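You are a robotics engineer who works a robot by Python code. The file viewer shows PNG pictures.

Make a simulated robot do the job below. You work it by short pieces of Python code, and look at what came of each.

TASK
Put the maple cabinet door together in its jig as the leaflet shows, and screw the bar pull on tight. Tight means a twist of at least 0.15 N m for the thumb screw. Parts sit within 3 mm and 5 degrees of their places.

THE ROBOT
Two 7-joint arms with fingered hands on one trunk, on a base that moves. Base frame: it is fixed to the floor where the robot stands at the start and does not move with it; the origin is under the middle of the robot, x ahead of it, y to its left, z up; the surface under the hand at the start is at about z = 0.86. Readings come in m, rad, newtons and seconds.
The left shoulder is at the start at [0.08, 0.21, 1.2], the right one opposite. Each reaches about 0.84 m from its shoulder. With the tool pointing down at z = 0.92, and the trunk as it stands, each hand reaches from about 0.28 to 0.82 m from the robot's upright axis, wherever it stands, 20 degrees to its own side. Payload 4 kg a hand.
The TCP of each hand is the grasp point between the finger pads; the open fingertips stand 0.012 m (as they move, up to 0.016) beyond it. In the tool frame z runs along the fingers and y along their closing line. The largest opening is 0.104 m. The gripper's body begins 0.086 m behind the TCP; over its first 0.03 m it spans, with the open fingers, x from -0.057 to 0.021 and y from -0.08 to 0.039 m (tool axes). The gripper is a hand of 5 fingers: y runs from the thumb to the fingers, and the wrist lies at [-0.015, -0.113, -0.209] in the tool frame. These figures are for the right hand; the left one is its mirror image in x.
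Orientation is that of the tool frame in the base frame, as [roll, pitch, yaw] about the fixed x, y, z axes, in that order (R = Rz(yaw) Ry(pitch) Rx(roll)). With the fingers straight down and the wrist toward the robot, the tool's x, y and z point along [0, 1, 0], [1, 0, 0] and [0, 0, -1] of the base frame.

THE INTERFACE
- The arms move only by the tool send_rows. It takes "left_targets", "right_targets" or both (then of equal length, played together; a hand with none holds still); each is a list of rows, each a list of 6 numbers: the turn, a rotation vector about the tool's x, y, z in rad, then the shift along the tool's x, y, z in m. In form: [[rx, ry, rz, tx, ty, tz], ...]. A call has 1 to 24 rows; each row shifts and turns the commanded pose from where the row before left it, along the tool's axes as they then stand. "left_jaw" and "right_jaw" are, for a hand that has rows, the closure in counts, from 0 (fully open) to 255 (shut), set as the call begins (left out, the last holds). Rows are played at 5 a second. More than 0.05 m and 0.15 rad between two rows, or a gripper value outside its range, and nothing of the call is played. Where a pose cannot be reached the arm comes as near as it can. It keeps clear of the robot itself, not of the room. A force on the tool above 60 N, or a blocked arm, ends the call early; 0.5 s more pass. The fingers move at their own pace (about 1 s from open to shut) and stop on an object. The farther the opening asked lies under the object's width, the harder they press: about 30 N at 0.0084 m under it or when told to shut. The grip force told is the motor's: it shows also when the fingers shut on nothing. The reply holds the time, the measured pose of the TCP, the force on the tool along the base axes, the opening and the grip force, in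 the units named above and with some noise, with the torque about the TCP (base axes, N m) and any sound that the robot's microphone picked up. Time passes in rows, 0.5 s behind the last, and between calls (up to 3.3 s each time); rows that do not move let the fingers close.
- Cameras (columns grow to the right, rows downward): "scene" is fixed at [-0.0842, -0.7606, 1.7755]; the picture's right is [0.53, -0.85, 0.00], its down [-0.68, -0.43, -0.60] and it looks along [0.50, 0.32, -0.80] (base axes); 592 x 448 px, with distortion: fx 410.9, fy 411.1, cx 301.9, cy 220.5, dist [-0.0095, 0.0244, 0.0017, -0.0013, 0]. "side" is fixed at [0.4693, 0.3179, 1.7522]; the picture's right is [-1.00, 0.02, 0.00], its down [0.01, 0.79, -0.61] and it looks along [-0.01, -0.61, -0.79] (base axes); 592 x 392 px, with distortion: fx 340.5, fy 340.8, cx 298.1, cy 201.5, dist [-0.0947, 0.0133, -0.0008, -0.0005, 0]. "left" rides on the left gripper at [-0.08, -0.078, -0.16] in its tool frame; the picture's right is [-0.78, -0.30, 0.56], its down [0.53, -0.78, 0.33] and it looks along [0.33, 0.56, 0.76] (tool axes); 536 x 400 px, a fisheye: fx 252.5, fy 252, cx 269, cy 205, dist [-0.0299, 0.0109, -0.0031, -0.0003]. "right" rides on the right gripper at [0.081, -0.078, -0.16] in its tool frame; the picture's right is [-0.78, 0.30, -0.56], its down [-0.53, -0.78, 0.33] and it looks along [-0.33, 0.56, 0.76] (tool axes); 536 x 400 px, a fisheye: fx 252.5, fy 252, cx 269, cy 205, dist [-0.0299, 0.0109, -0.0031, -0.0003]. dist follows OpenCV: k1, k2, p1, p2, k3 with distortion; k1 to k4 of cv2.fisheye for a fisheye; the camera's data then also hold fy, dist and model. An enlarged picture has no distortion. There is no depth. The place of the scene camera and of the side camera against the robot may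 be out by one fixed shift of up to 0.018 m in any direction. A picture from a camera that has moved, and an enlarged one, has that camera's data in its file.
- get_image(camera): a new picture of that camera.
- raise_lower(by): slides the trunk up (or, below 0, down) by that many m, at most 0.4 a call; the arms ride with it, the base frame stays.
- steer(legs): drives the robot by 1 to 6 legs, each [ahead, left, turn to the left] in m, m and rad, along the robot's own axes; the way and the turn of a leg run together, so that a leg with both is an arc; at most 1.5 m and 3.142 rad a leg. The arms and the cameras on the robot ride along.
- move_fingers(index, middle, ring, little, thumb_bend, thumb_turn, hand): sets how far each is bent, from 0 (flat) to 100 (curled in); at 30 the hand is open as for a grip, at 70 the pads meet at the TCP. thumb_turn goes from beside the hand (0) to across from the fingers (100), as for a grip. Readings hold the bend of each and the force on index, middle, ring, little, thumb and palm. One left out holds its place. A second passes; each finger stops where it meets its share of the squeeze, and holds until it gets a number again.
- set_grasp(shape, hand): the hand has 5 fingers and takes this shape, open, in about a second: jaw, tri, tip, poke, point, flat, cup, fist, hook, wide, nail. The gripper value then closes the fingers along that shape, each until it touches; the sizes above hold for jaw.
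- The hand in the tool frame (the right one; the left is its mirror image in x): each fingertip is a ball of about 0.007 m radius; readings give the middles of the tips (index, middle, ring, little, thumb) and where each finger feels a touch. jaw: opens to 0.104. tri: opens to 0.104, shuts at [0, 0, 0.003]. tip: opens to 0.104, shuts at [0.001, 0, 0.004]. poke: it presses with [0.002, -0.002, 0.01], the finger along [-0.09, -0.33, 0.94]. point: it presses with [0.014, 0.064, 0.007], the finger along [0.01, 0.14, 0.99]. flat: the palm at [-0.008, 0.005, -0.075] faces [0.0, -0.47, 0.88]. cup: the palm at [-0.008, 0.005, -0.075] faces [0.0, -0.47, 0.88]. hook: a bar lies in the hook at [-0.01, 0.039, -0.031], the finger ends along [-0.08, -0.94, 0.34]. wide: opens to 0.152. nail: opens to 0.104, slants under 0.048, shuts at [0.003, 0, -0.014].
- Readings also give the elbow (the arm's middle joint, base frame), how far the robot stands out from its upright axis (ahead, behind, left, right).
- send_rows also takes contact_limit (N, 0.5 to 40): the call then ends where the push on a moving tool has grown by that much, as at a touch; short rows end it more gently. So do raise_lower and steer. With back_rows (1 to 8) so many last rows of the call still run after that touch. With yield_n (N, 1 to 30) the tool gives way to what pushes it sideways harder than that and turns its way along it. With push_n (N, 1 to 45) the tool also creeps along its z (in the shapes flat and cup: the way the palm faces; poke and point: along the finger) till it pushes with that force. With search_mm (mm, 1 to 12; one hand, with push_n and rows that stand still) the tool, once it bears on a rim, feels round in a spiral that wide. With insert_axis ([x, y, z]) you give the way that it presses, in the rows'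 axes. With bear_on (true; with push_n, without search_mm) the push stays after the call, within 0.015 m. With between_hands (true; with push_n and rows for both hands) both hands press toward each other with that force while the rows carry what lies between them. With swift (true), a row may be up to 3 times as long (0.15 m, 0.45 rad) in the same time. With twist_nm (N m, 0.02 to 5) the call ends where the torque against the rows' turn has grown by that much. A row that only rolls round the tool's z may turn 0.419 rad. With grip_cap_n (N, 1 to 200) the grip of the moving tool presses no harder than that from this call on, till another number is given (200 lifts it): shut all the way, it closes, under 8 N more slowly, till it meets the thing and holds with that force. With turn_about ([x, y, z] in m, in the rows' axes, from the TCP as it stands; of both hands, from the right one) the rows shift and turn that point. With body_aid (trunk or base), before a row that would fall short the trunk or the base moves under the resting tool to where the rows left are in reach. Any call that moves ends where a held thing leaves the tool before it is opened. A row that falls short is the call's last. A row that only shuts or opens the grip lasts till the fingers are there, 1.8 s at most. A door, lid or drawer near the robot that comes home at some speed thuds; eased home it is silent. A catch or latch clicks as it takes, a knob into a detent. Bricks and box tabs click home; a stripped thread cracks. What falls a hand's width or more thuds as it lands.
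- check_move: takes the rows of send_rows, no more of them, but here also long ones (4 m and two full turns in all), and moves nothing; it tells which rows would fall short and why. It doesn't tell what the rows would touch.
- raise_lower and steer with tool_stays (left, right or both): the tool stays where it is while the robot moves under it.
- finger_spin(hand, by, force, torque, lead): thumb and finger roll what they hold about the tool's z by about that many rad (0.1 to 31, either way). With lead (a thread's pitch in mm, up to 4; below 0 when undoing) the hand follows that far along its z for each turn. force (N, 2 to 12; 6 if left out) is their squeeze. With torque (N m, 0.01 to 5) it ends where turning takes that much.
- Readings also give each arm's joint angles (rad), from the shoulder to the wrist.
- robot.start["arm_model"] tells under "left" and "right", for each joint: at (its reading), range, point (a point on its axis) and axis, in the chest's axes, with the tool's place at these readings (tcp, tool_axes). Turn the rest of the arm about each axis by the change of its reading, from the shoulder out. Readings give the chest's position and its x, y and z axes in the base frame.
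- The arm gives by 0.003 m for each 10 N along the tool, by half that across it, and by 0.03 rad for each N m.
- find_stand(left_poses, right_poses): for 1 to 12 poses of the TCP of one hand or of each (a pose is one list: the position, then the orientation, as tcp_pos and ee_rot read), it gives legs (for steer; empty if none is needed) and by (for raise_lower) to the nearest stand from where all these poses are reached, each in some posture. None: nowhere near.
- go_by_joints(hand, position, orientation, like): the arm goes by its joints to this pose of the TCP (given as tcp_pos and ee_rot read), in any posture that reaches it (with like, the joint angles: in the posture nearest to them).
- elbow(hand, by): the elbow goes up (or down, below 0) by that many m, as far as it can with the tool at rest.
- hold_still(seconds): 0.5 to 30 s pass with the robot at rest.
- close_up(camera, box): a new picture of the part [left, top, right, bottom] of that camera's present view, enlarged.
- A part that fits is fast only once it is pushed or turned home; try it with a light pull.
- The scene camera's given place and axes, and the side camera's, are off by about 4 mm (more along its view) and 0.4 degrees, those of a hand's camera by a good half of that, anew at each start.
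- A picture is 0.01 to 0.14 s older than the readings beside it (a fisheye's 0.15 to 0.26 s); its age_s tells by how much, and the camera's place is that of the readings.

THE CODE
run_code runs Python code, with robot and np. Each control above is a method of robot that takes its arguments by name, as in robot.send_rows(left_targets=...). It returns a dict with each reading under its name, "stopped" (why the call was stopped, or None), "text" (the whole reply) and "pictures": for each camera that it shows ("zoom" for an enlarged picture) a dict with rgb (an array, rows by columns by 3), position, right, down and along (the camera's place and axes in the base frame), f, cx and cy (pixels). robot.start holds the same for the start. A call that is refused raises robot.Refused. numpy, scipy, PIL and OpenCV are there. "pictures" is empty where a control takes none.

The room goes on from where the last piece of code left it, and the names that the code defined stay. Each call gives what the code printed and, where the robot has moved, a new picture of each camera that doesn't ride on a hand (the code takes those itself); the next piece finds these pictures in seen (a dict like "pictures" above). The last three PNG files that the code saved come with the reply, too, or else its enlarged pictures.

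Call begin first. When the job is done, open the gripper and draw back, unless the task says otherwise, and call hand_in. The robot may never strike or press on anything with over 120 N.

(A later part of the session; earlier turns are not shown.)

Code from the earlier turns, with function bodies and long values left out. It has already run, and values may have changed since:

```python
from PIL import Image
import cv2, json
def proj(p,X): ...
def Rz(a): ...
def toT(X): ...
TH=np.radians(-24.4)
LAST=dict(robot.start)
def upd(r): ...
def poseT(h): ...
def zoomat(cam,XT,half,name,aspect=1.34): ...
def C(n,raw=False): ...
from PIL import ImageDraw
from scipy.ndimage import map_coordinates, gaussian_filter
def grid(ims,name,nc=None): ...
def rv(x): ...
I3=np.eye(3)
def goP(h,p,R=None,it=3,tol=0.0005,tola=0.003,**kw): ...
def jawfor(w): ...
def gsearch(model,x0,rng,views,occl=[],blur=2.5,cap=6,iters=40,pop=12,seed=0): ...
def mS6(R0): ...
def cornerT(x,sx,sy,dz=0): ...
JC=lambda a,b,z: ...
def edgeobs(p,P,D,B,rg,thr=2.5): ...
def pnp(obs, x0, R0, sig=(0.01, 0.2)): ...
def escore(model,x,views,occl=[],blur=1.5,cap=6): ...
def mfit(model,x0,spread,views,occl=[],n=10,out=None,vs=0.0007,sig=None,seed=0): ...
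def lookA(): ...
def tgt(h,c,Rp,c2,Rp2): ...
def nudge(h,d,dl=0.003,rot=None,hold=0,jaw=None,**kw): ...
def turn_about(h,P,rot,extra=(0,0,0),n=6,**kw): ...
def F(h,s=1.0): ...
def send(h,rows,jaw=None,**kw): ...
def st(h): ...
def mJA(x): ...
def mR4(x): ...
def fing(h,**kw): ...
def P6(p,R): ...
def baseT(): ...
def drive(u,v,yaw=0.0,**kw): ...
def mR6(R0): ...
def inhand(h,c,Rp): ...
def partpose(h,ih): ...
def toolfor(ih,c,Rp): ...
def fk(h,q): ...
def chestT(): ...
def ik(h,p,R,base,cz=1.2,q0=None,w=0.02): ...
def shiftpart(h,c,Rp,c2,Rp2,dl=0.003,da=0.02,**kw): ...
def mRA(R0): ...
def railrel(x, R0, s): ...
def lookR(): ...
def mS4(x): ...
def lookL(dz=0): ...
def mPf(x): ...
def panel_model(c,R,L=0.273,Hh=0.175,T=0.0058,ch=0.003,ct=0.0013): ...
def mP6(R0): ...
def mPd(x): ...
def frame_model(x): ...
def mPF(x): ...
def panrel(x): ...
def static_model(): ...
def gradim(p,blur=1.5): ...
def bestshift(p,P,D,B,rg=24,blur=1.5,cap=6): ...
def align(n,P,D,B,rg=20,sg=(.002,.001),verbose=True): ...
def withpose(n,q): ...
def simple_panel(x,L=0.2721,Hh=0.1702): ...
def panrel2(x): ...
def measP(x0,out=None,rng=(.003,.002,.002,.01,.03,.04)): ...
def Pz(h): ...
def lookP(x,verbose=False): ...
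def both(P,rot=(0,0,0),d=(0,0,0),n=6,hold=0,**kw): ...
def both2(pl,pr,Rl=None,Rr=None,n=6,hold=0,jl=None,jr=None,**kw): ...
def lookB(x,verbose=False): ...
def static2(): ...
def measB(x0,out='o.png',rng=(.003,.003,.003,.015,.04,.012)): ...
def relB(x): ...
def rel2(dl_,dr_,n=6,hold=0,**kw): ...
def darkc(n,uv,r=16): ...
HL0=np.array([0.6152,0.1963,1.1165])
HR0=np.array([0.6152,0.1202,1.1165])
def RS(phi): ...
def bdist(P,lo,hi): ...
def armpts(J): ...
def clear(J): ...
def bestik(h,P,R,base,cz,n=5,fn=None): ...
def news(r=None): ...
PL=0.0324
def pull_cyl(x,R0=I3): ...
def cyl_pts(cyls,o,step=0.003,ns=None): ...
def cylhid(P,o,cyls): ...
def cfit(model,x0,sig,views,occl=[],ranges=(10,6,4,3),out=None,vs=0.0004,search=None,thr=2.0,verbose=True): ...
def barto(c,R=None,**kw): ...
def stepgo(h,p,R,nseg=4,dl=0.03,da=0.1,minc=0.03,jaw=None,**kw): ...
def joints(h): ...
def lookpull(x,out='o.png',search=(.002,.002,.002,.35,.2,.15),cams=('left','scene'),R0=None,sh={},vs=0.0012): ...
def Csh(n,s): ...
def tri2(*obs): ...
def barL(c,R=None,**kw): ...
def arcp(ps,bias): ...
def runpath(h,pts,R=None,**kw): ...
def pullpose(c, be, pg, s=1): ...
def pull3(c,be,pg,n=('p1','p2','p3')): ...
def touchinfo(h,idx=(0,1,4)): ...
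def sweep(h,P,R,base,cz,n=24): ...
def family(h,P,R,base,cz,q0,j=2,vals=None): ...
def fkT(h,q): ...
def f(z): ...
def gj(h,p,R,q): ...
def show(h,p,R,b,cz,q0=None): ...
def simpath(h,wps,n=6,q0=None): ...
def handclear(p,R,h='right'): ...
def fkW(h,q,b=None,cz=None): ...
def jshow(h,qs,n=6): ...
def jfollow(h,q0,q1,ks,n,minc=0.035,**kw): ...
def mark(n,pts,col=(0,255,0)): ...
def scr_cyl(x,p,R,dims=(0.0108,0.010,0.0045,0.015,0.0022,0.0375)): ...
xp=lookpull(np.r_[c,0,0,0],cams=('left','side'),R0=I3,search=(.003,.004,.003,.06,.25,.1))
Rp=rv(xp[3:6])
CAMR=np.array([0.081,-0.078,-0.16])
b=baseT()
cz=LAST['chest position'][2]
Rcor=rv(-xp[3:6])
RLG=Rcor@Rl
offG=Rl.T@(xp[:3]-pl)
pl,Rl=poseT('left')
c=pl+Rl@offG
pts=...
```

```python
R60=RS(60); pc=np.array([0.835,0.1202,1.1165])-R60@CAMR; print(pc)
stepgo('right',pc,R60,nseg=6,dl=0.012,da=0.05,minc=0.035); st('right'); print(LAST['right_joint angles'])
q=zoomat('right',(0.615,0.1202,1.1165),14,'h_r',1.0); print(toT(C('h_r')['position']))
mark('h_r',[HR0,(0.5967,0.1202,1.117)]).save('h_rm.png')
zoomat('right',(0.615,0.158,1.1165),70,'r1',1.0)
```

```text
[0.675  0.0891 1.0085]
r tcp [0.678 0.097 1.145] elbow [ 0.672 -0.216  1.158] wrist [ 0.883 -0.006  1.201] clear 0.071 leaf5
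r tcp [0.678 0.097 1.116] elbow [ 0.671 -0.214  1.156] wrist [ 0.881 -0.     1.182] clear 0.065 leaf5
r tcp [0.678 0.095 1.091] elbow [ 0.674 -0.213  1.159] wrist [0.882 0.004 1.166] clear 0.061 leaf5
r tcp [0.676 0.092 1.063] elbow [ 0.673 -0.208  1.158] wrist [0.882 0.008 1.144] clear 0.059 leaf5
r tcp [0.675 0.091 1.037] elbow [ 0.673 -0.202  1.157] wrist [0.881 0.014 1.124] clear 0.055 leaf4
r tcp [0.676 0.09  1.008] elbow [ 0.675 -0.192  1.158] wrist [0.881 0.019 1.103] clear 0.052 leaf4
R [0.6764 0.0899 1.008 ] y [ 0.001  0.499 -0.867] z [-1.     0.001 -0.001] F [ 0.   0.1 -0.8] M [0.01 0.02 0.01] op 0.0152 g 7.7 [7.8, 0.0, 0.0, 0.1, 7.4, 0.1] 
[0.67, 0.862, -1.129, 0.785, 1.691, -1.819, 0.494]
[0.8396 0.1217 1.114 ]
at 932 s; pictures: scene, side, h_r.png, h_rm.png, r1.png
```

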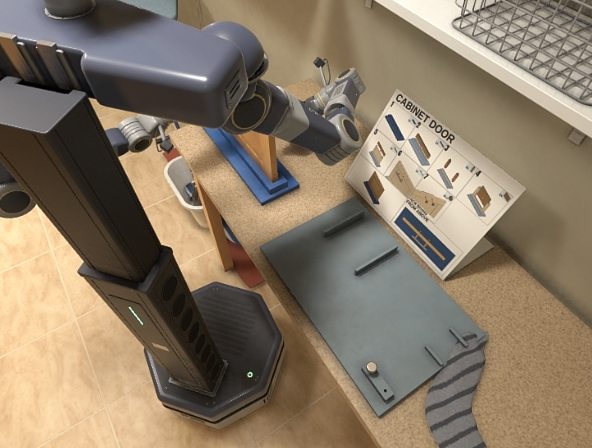

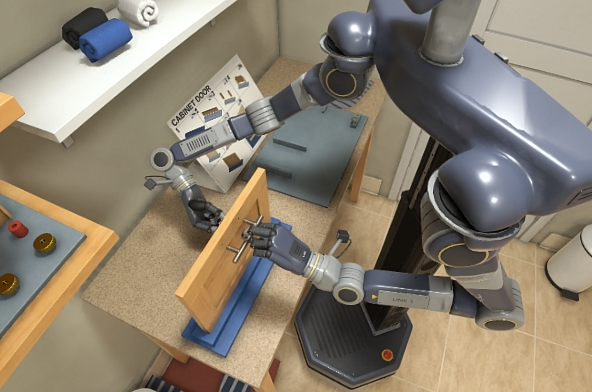

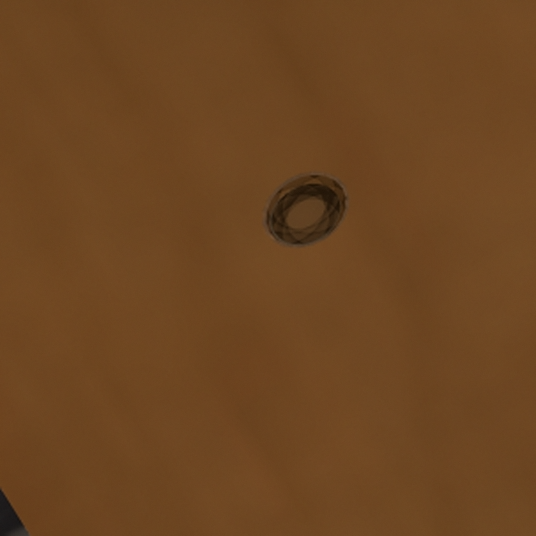

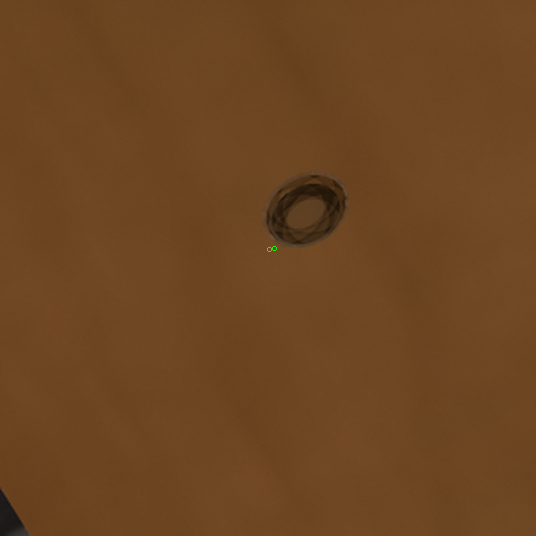

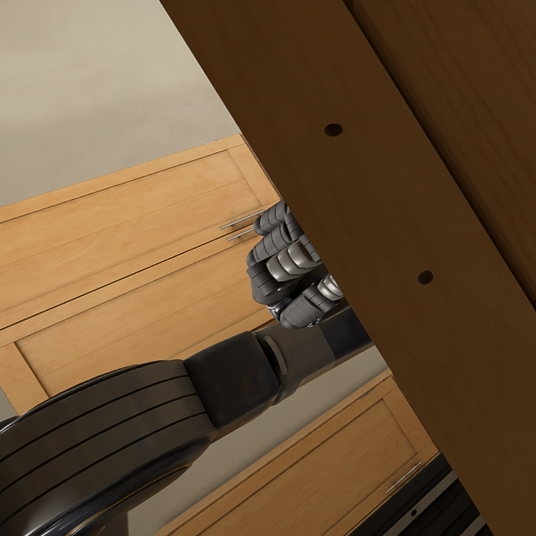

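```python
def ortho_u(q,u,vc,zc,half=0.006,res=40e-6*0.6):
    n=int(2*half/res); g=(np.arange(n)-n/2+0.5)*res
    VV,ZZ=np.meshgrid(vc+g,zc-g)   # seen from behind: +v to the right, z up
    P=np.c_[np.full(VV.size,u),VV.ravel(),ZZ.ravel()]@Rz(TH).T
    uv=proj(q,P).reshape(n,n,2).astype(np.float32)
    return cv2.remap(np.asarray(q['rgb']),uv[...,0],uv[...,1],cv2.INTER_CUBIC),res
def thru(H,name='t.png',u=0.6152,half=0.005,gain=3.0,N=3):
    ims=[];cs=[]
    for k in range(N):
        zoomat('right',H,12,'h_r',1.0); q=C('h_r')
        im,res=ortho_u(q,u,H[1],H[2],half=0.010,res=5e-5); g=cv2.GaussianBlur(im.astype(np.float32),(0,0),2)
        bg=np.median(g.reshape(-1,3),0); d=np.abs(g-bg).sum(2)>14; d=cv2.morphologyEx(d.astype(np.uint8),cv2.MORPH_CLOSE,np.ones((15,15),np.uint8))
        cn=max(cv2.findContours(d,cv2.RETR_EXTERNAL,cv2.CHAIN_APPROX_NONE)[0],key=cv2.contourArea); (x_,y_),r_=cv2.minEnclosingCircle(cn)
        vc=H[1]+(x_-200+0.5)*res; zc=H[2]-(y_-200+0.5)*res; cs.append((vc,zc,r_*res))
        ims.append(ortho_u(q,u,vc,zc,half=half,res=2e-5)[0].astype(np.float32))
    im=np.clip(np.mean(ims,0)*gain,0,255).astype(np.uint8); n=im.shape[0]; I=Image.fromarray(im); d=ImageDraw.Draw(I)
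    for k in range(-4,5):
        d.line([n/2+k*50,0,n/2+k*50,8],fill=(0,255,0)); d.line([0,n/2+k*50,8,n/2+k*50],fill=(0,255,0))
    d.line([n/2-4,n/2,n/2+4,n/2],fill=(0,255,0)); d.line([n/2,n/2-4,n/2,n/2+4],fill=(0,255,0))
    I.save(name); cs=np.array(cs); print('hole v,z,r',cs.mean(0).round(5),cs.std(0).round(5),'cam',toT(q['position'])); return I,cs.mean(0)
I1,c1=thru(np.array(HR0))
```

```text
hole v,z,r [0.1216 1.1135 0.0032] [0.0001 0.0001 0.0001] cam [0.8396 0.1217 1.114 ]
at 932 s; pictures: h_r.png, t.png
```

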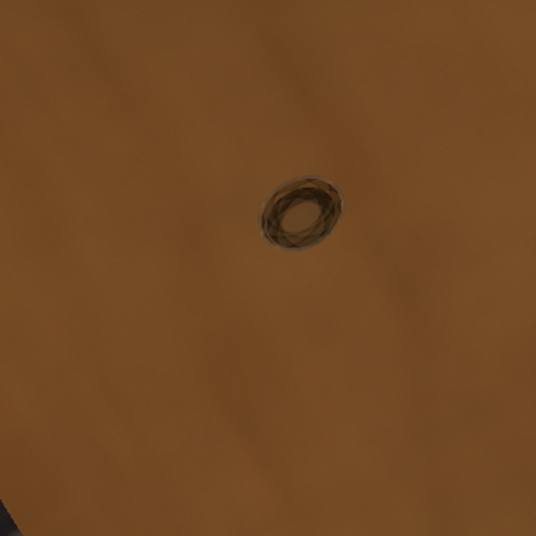

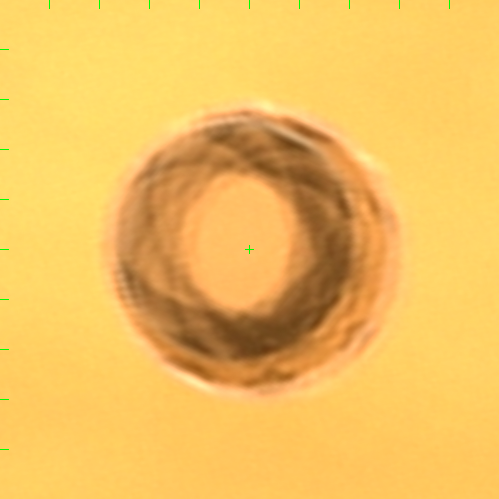

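```python
pc2=pc+[0,0.076,0]
stepgo('right',pc2,R60,nseg=4,dl=0.01,da=0.05,minc=0.03); st('right'); print(LAST['right_joint angles'])
I2,c2=thru(np.array(HL0)+[0,0.0014,-0.003],gain=2.2)
```

```text
r tcp [0.676 0.109 1.008] elbow [ 0.679 -0.176  1.162] wrist [0.881 0.038 1.103] clear 0.063 leaf4
r tcp [0.676 0.127 1.009] elbow [ 0.685 -0.162  1.167] wrist [0.881 0.056 1.103] clear 0.072 leaf4
r tcp [0.676 0.147 1.008] elbow [ 0.686 -0.142  1.172] wrist [0.88  0.076 1.101] clear 0.067 door
r tcp [0.673 0.166 1.008] elbow [ 0.686 -0.123  1.178] wrist [0.879 0.095 1.101] clear 0.057 door
R [0.6728 0.1655 1.0085] y [-0.005  0.503 -0.864] z [-1.     0.002  0.007] F [-0.7  0.  -0.9] M [ 0.01 -0.02 -0.02] op 0.0152 g 7.4 [7.8, 0.0, 0.0, 0.0, 7.3, 0.1] 
[0.386, 0.962, -1.073, 0.524, 1.778, -1.744, 0.463]
hole v,z,r [0.1961 1.117  0.003 ] [0. 0. 0.] cam [0.8357 0.197  1.1149]
at 935 s; pictures: scene, side, h_r.png, t.png
```

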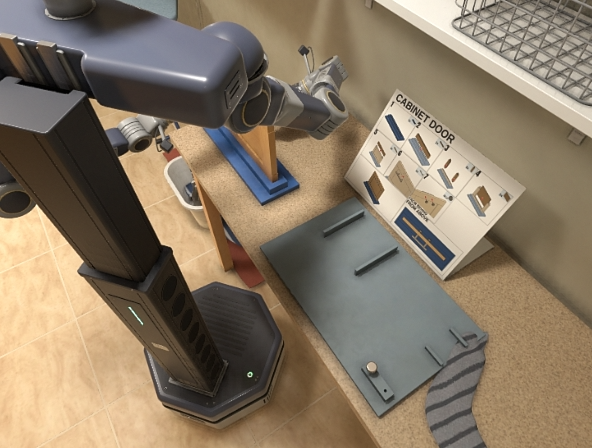

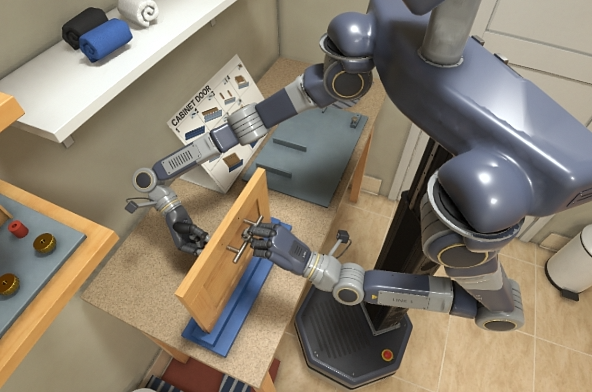

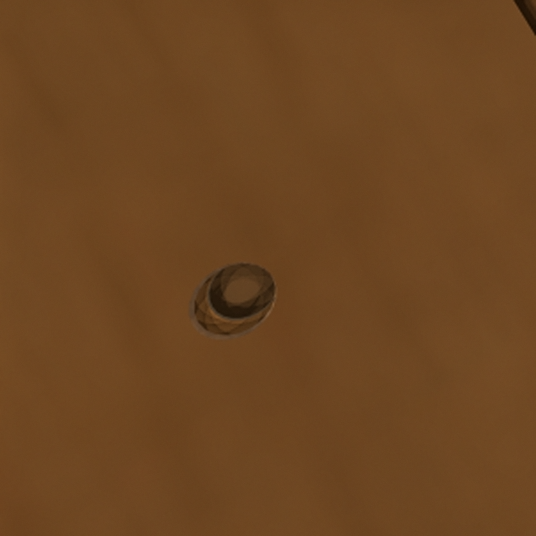

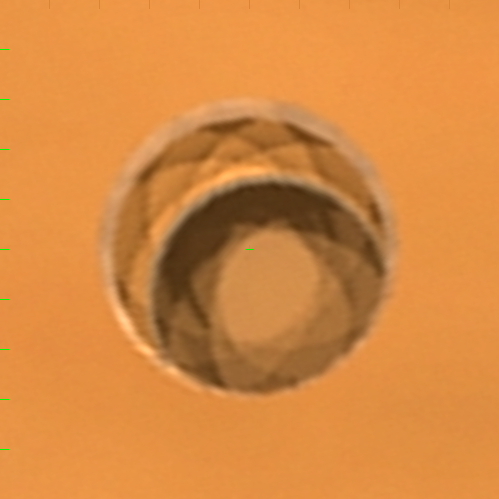

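```python
pl,Rl=poseT('left')
nudge('left',(0.008,0,0.0003),rot=(0.011,0,0),dl=0.003,hold=2); st('left')
I2,c2=thru(np.array(HL0),gain=2.2)
zoomat('side',(0.585,0.158,1.117),22,'b_d',1.0)
```

```text
L [0.5554 0.1548 1.1196] y [0.345 0.006 0.939] z [ 0.937  0.047 -0.345] F [ 0.  -0.1 -0.7] M [-0.    0.01  0.03] op 0.0078 g 8.8 [4.3, 3.6, 0.0, 0.0, 9.1, 0.1] 
hole v,z,r [0.1961 1.1172 0.003 ] [0. 0. 0.] cam [0.8367 0.197  1.1155]
at 936 s; pictures: scene, side, h_r.png, t.png, b_d.png
```

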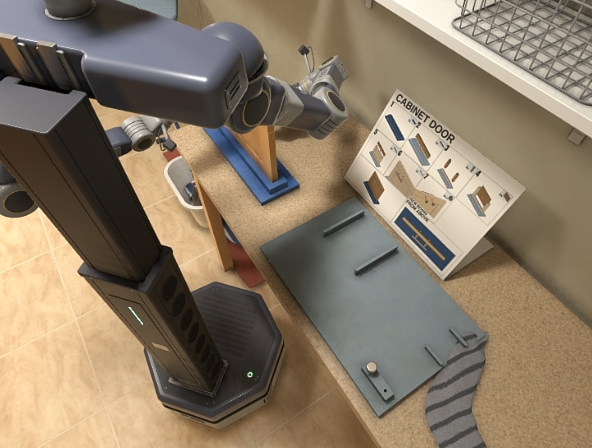

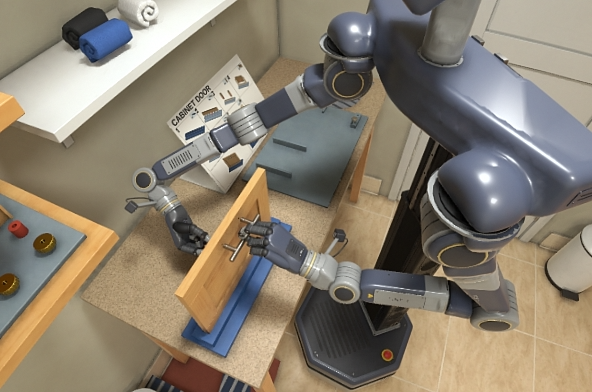

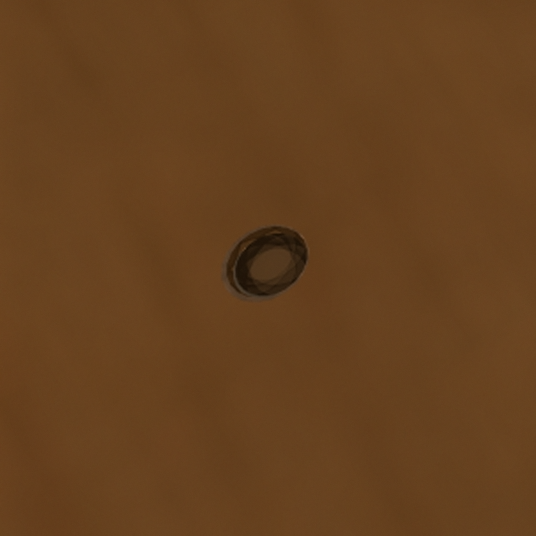

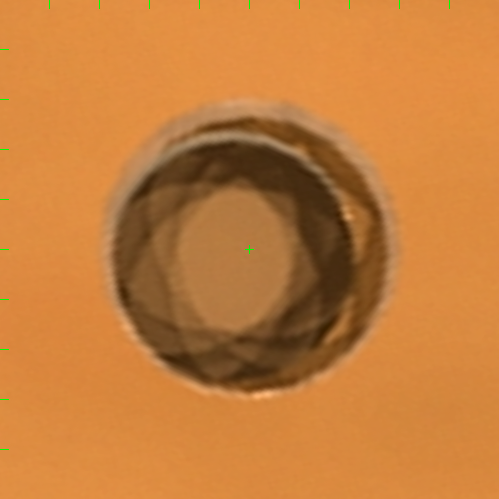

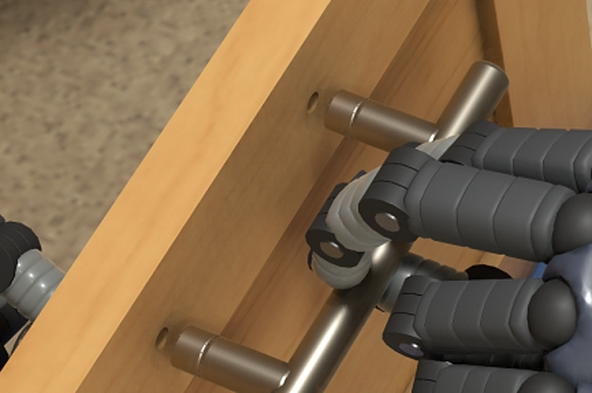

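```python
nudge('left',(0.004,0.0002,0.0001),dl=0.002,hold=3); st('left'); print(toT(LAST['left_mean force']))
I2,c2=thru(np.array(HL0),gain=2.2)
zoomat('side',(0.585,0.158,1.117),22,'b_d',1.0)
```

```text
L [0.5589 0.1548 1.1209] y [0.345 0.006 0.939] z [ 0.937  0.047 -0.345] F [-0.1  0.3 -2.1] M [0.   0.01 0.02] op 0.0078 g 9.3 [4.3, 3.5, 0.0, 0.0, 9.0, 0.0] 
[ 0.3901  0.3746 -1.13  ]
hole v,z,r [0.1961 1.1173 0.0031] [0. 0. 0.] cam [0.8367 0.197  1.1155]
at 938 s; pictures: scene, side, h_r.png, t.png, b_d.png
```

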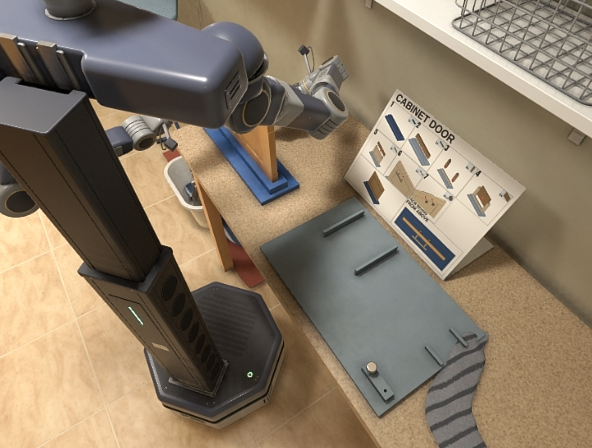

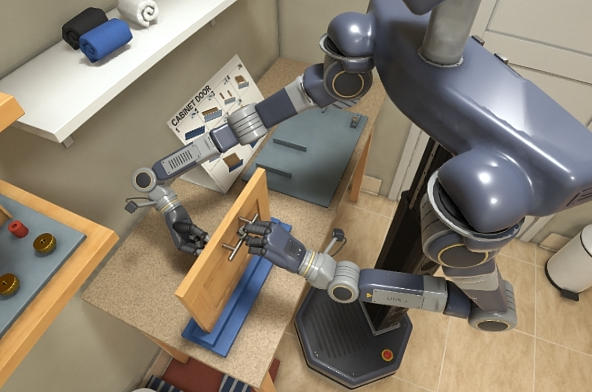

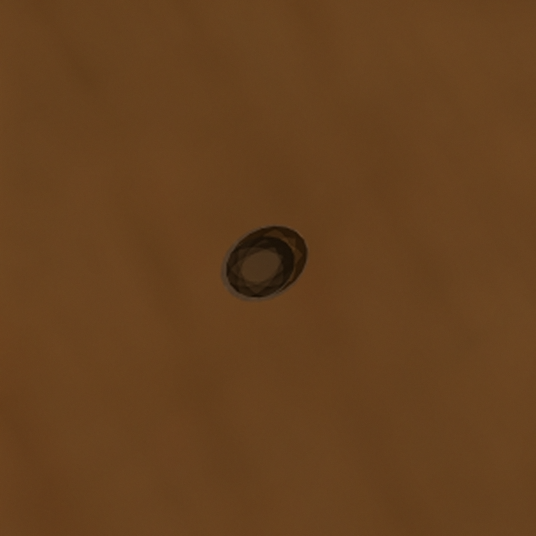

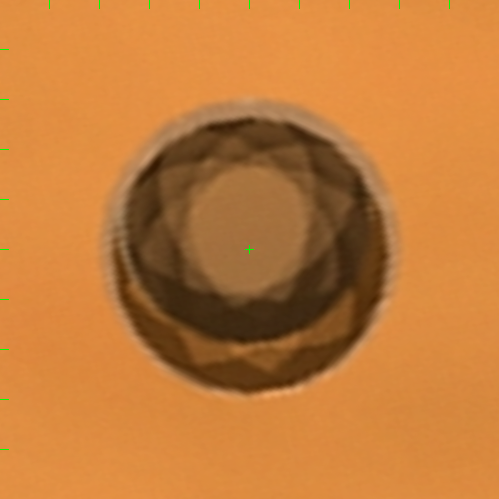

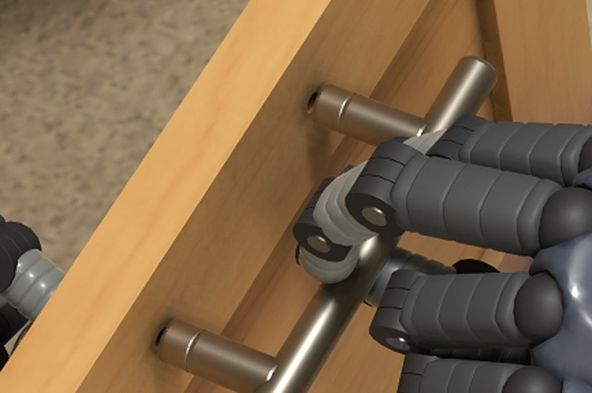

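```python
stepgo('right',pc,R60,nseg=3,dl=0.01,da=0.05,minc=0.03); st('right')
I1,c1=thru(np.array(HR0),name='t0.png',gain=2.2)
nudge('left',(0.0015,0.0,-0.0004),dl=0.001,hold=4); st('left'); print(toT(LAST['left_mean force']))
I1,c1=thru(np.array(HR0),gain=2.2)
zoomat('side',(0.585,0.158,1.117),22,'b_d',1.0)
grid([Image.open('t0.png'),Image.open('t.png')],'o.png')
```

```text
r tcp [0.674 0.141 1.009] elbow [ 0.684 -0.149  1.168] wrist [0.879 0.07  1.103] clear 0.070 door
r tcp [0.675 0.114 1.008] elbow [ 0.681 -0.174  1.163] wrist [0.88  0.043 1.1  ] clear 0.065 leaf4
r tcp [0.675 0.089 1.009] elbow [ 0.675 -0.197  1.156] wrist [0.879 0.018 1.102] clear 0.051 leaf4
R [0.6752 0.0889 1.0091] y [ 0.001  0.498 -0.867] z [-1.     0.004  0.001] F [ 0.3 -0.5 -0.5] M [-0.01  0.    0.02] op 0.0152 g 8.1 [7.7, 0.0, 0.0, 0.1, 7.3, 0.0] 
hole v,z,r [0.118  1.1178 0.0031] [0. 0. 0.] cam [0.8386 0.1186 1.117 ]
L [0.56   0.155  1.1193] y [0.345 0.005 0.939] z [ 0.937  0.049 -0.345] F [ 0.3  0.9 -0.3] M [-0.02  0.06  0.01] op 0.0078 g 8.6 [4.3, 3.6, 0.0, 0.0, 9.1, 0.0] 
[ 0.0851 -0.2359 -1.26  ]
hole v,z,r [0.1198 1.1176 0.0031] [0. 0. 0.] cam [0.8386 0.1189 1.117 ]
at 942 s; pictures: scene, side, t.png, b_d.png, o.png
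```

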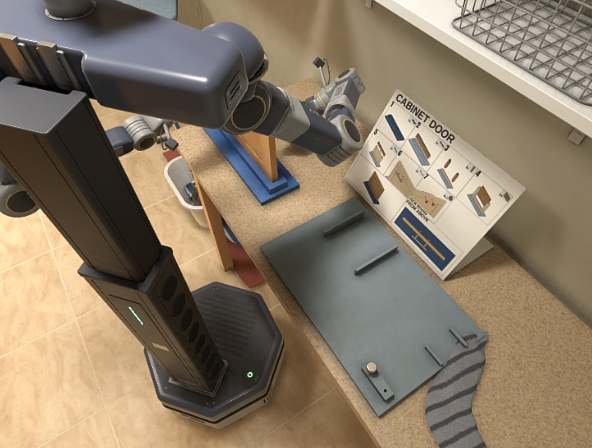

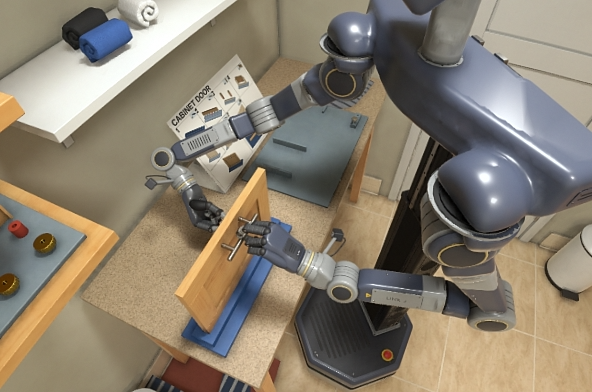

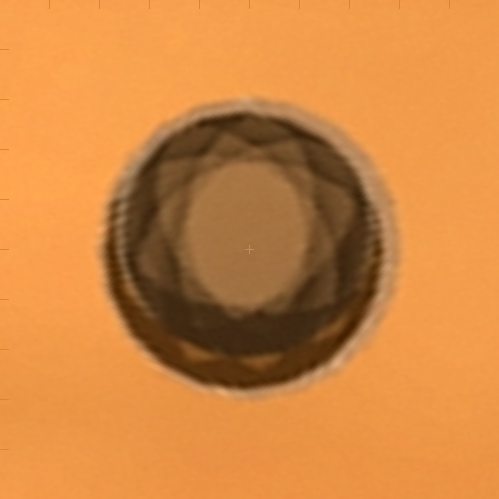

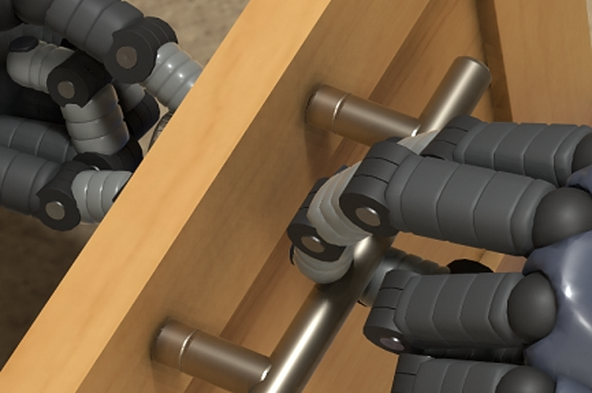

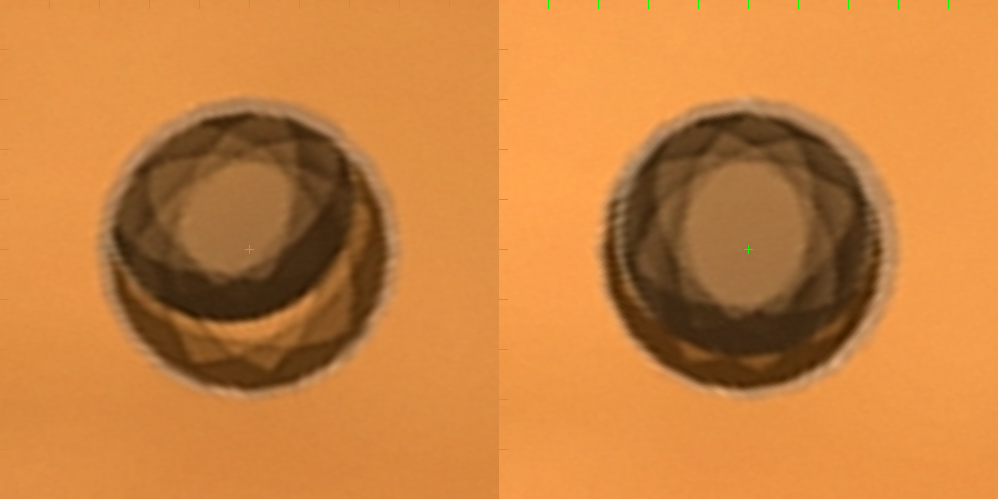

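```python
def fmean(h,s=2.0):
    upd(robot.hold_still(seconds=s)); return toT(LAST['left_mean force']).round(2),toT(LAST['right_mean force']).round(2)
print(fmean('left'))
zoomat('side',(0.60,0.158,1.125),22,'b_d0',1.0)
nudge('left',(0.0007,0.0,-0.0003),dl=0.001,hold=3); st('left'); print(fmean('left'))
I1,c1=thru(np.array(HR0),gain=2.2)
zoomat('side',(0.60,0.158,1.125),22,'b_d',1.0)
grid([Image.open('b_d0.png'),Image.open('b_d.png'),I1],'o.png')
```

```text
(array([-0.04, -0.22, -1.21]), array([ 0.16, -0.03, -0.25]))
L [0.5613 0.1539 1.1184] y [0.345 0.005 0.939] z [ 0.937  0.049 -0.345] F [ 0.1  0.4 -1. ] M [-0.01  0.   -0.02] op 0.0078 g 8.7 [4.4, 3.6, 0.0, 0.0, 9.1, 0.1] 
(array([ 0.1 , -0.08, -1.17]), array([-0.07, -0.12, -0.26]))
hole v,z,r [0.1197 1.1177 0.0031] [0. 0. 0.] cam [0.8386 0.1189 1.117 ]
at 947 s; pictures: scene, side, t.png, b_d.png, o.png
```

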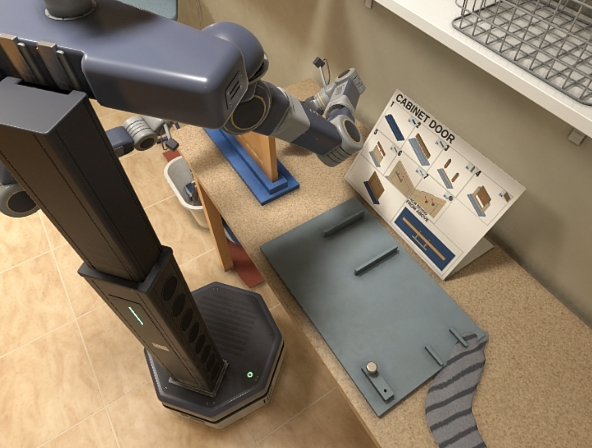

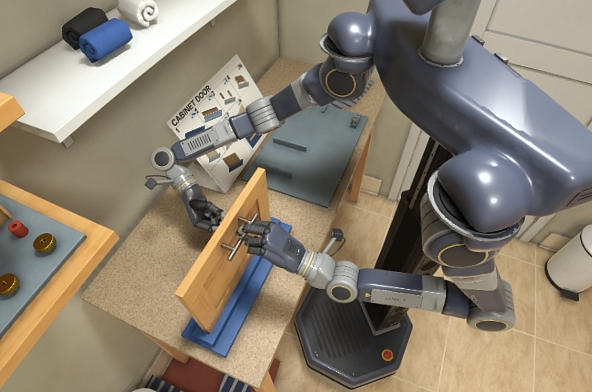

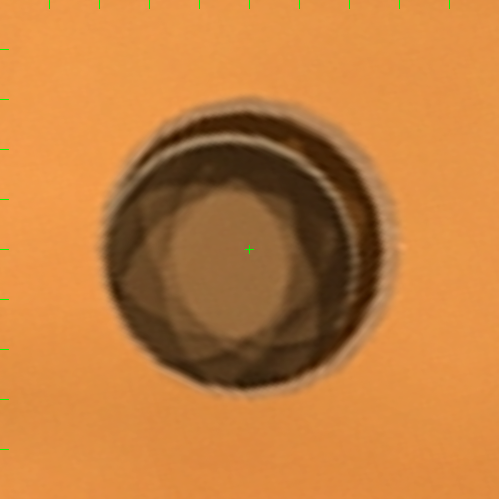

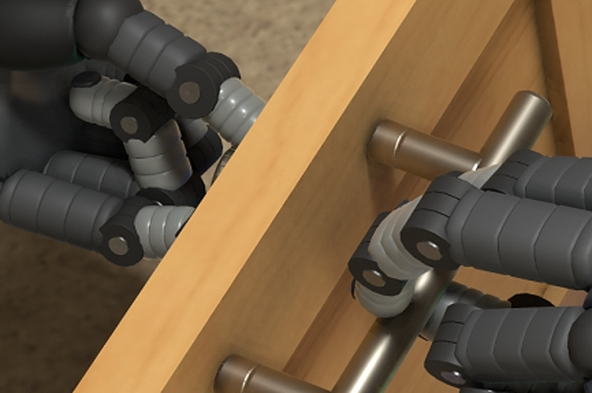

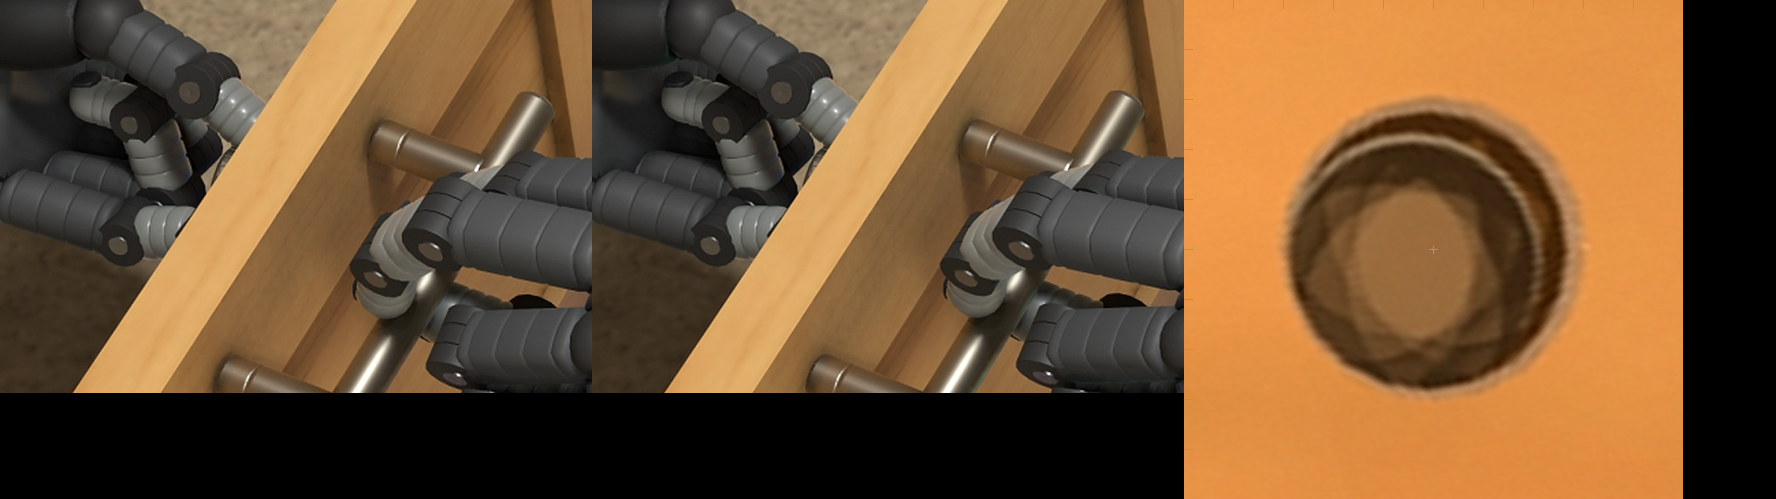

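```python
def dooredge():
    # u of the door's top back edge near the middle, from the side camera
    q=zoomat('side',(0.61,0.20,1.1414),22,'e_d',1.0); q=C('e_d'); g=gaussian_filter(np.asarray(q['rgb']).astype(float),(1,1,0)); o=[]
    for v in np.arange(0.17,0.235,0.005):
        us=np.arange(0.590,0.603,0.00005); uv=proj(q,np.c_[us,np.full(len(us),v),np.full(len(us),1.1414)]@Rz(TH).T)
        pr=map_coordinates(g[...,0],[uv[:,1],uv[:,0]],order=1); d=gaussian_filter(np.gradient(pr),4); o.append(us[np.argmax(d)])
    return np.median(o).round(5)
print(dooredge())
nudge('left',(0.0006,0.0003,0.0002),dl=0.001,hold=3); st('left'); print(fmean('left'),dooredge())
I1,c1=thru(np.array(HR0),gain=2.2)
```

```text
0.59675
L [0.5616 0.1554 1.1174] y [0.345 0.005 0.939] z [ 0.937  0.049 -0.345] F [-0.6  0.9 -1.5] M [ 0.04 -0.01  0.02] op 0.0078 g 8.7 [4.4, 3.7, 0.0, 0.1, 9.1, 0.0] 
(array([-0.23,  0.18, -1.03]), array([-0.29, -0.15, -0.19])) 0.59695
hole v,z,r [0.1197 1.1176 0.0031] [0. 0. 0.] cam [0.8386 0.1189 1.117 ]
at 950 s; pictures: scene, side, e_d.png, h_r.png, t.png
```

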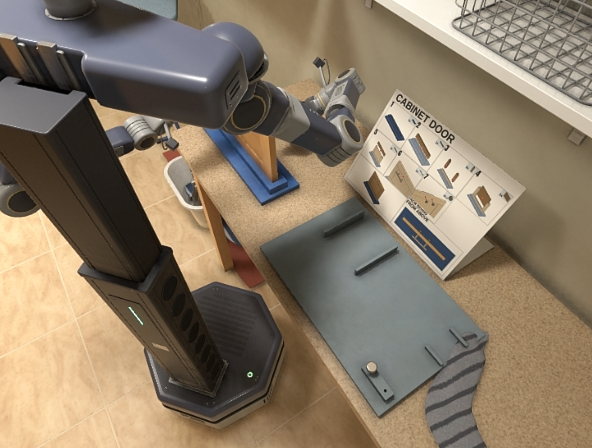

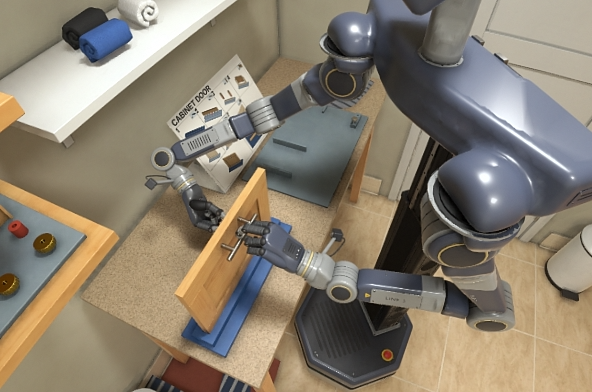

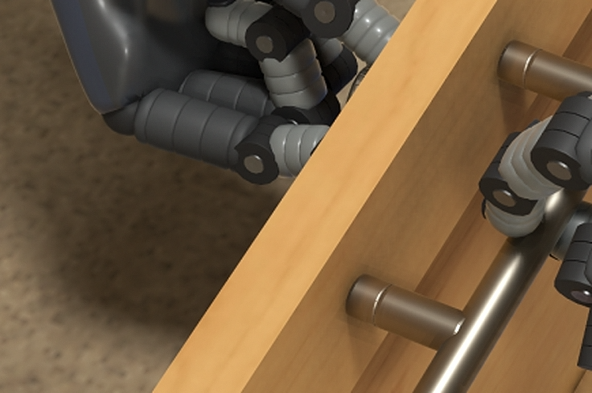

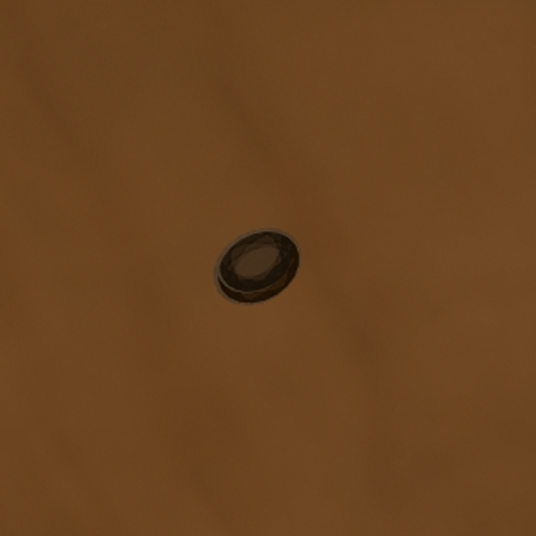

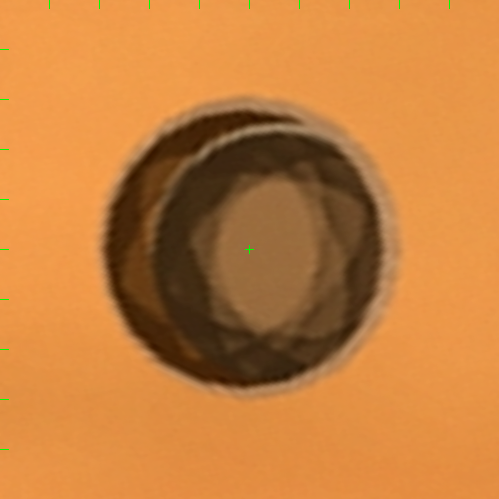

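```python
nudge('left',(0.0,-0.0004,0.0001),dl=0.001,hold=3); st('left'); print(fmean('left'),dooredge())
I1,c1=thru(np.array(HR0),gain=2.2)
```

```text
L [0.5616 0.1554 1.1174] y [0.345 0.005 0.939] z [ 0.937  0.049 -0.345] F [ 0.9  0.4 -2.1] M [ 0.02 -0.    0.01] op 0.0078 g 8.6 [4.5, 3.5, 0.1, 0.0, 9.1, 0.1] 
(array([ 0.04, -0.09, -1.4 ]), array([-0.06,  0.23, -0.49])) 0.59695
hole v,z,r [0.1197 1.1176 0.0031] [0. 0. 0.] cam [0.8386 0.1189 1.117 ]
at 953 s; pictures: scene, side, e_d.png, h_r.png, t.png
```

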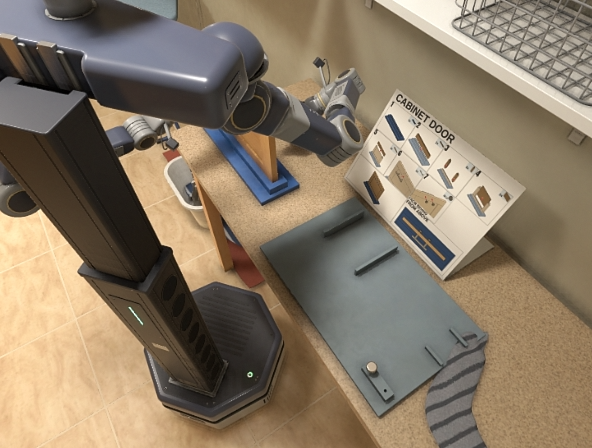

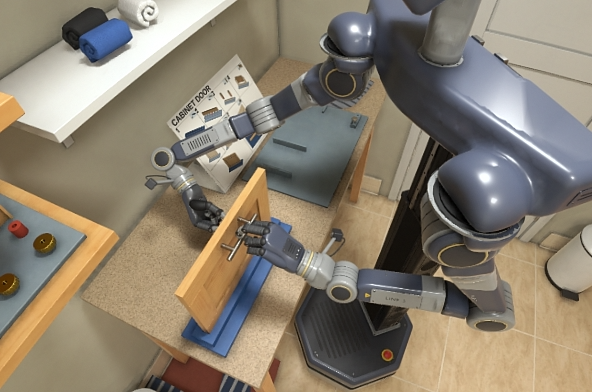

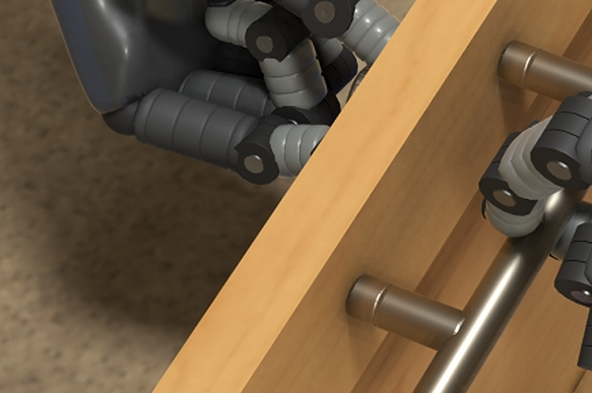

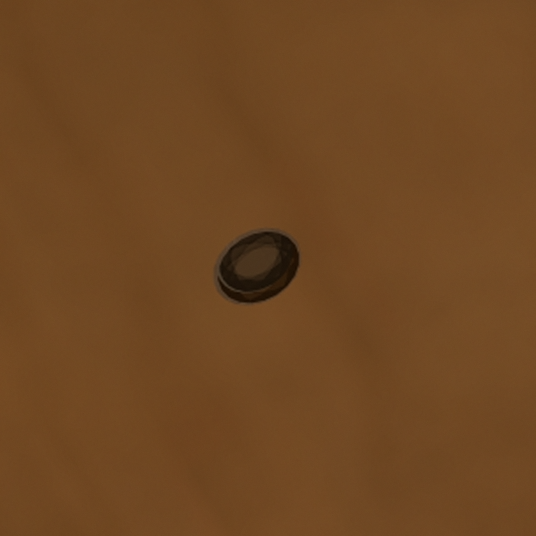

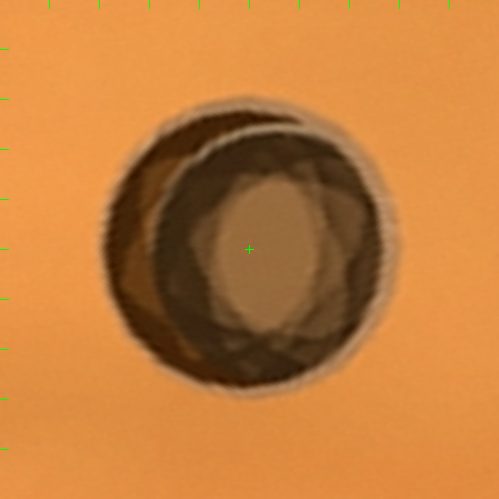

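```python
nudge('left',(0.0,-0.0003,0.0),dl=0.001,hold=3); st('left'); print(fmean('left'),dooredge())
I1,c1=thru(np.array(HR0),gain=2.2)
```

```text
L [0.5616 0.1554 1.1174] y [0.345 0.005 0.939] z [ 0.937  0.049 -0.345] F [-1.4 -0.1 -1.3] M [-0.03  0.01 -0.01] op 0.0078 g 8.2 [4.3, 3.5, 0.0, 0.0, 9.2, 0.0] 
(array([-0.22,  0.01, -1.27]), array([-0.06, -0.11, -0.29])) 0.59695
hole v,z,r [0.1197 1.1176 0.0031] [0. 0. 0.] cam [0.8386 0.1189 1.117 ]
at 956 s; pictures: scene, side, e_d.png, h_r.png, t.png
```

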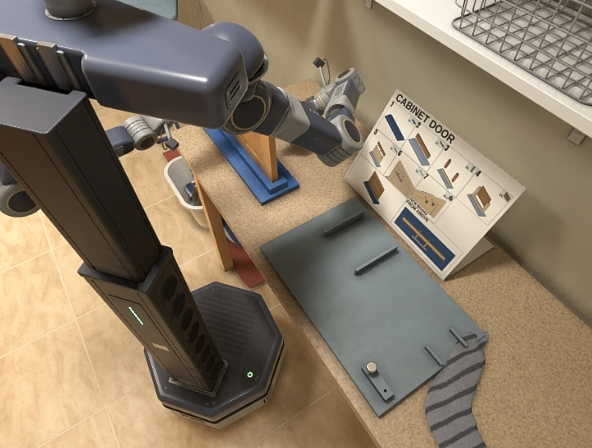

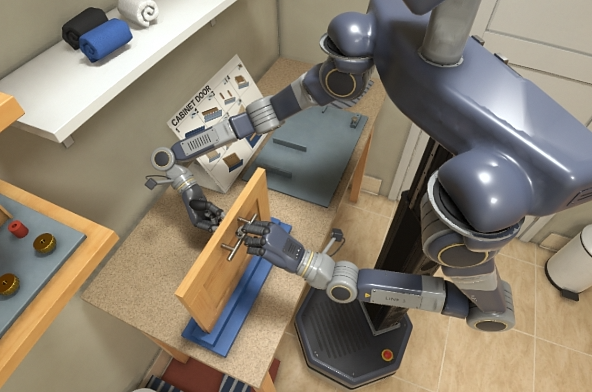

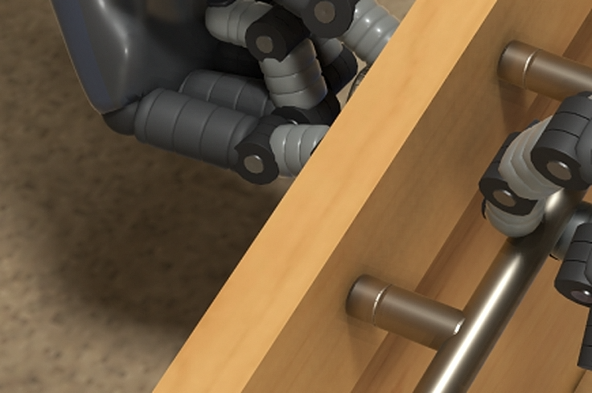

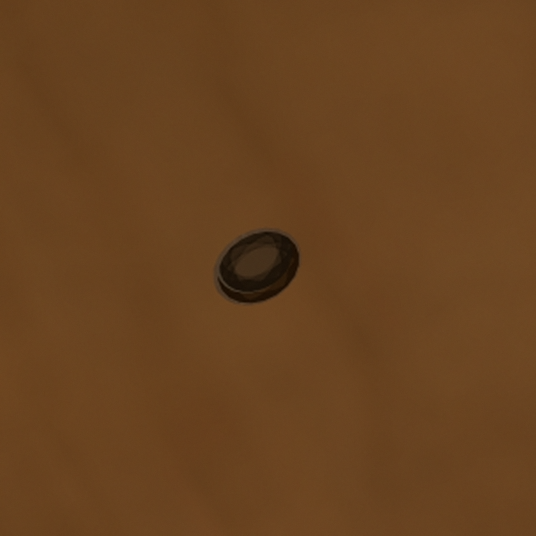

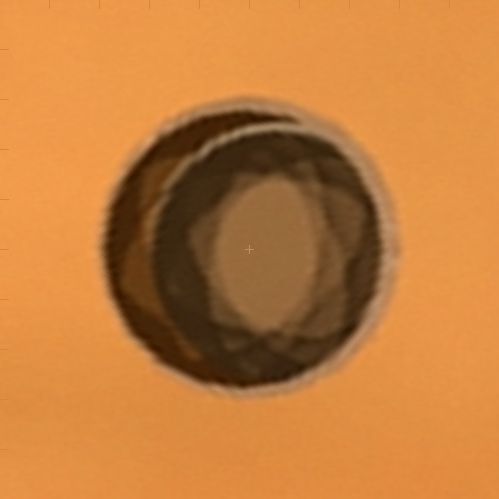

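```python
nudge('left',(0.0,-0.00055,0.0001),dl=0.001,hold=3); st('left'); print(fmean('left'),dooredge())
I1,c1=thru(np.array(HR0),gain=2.2)
```

```text
L [0.5625 0.1535 1.1202] y [0.345 0.005 0.939] z [ 0.937  0.049 -0.345] F [-0.3  0.5 -1.8] M [-0.04  0.01 -0.01] op 0.0078 g 8.6 [4.4, 3.6, 0.0, 0.0, 9.2, 0.1] 
(array([-0.39, -0.11, -1.09]), array([-0.04,  0.1 , -0.33])) 0.59715
hole v,z,r [0.1197 1.1176 0.0031] [0. 0. 0.] cam [0.8386 0.1189 1.117 ]
at 959 s; pictures: scene, side, e_d.png, h_r.png, t.png
```

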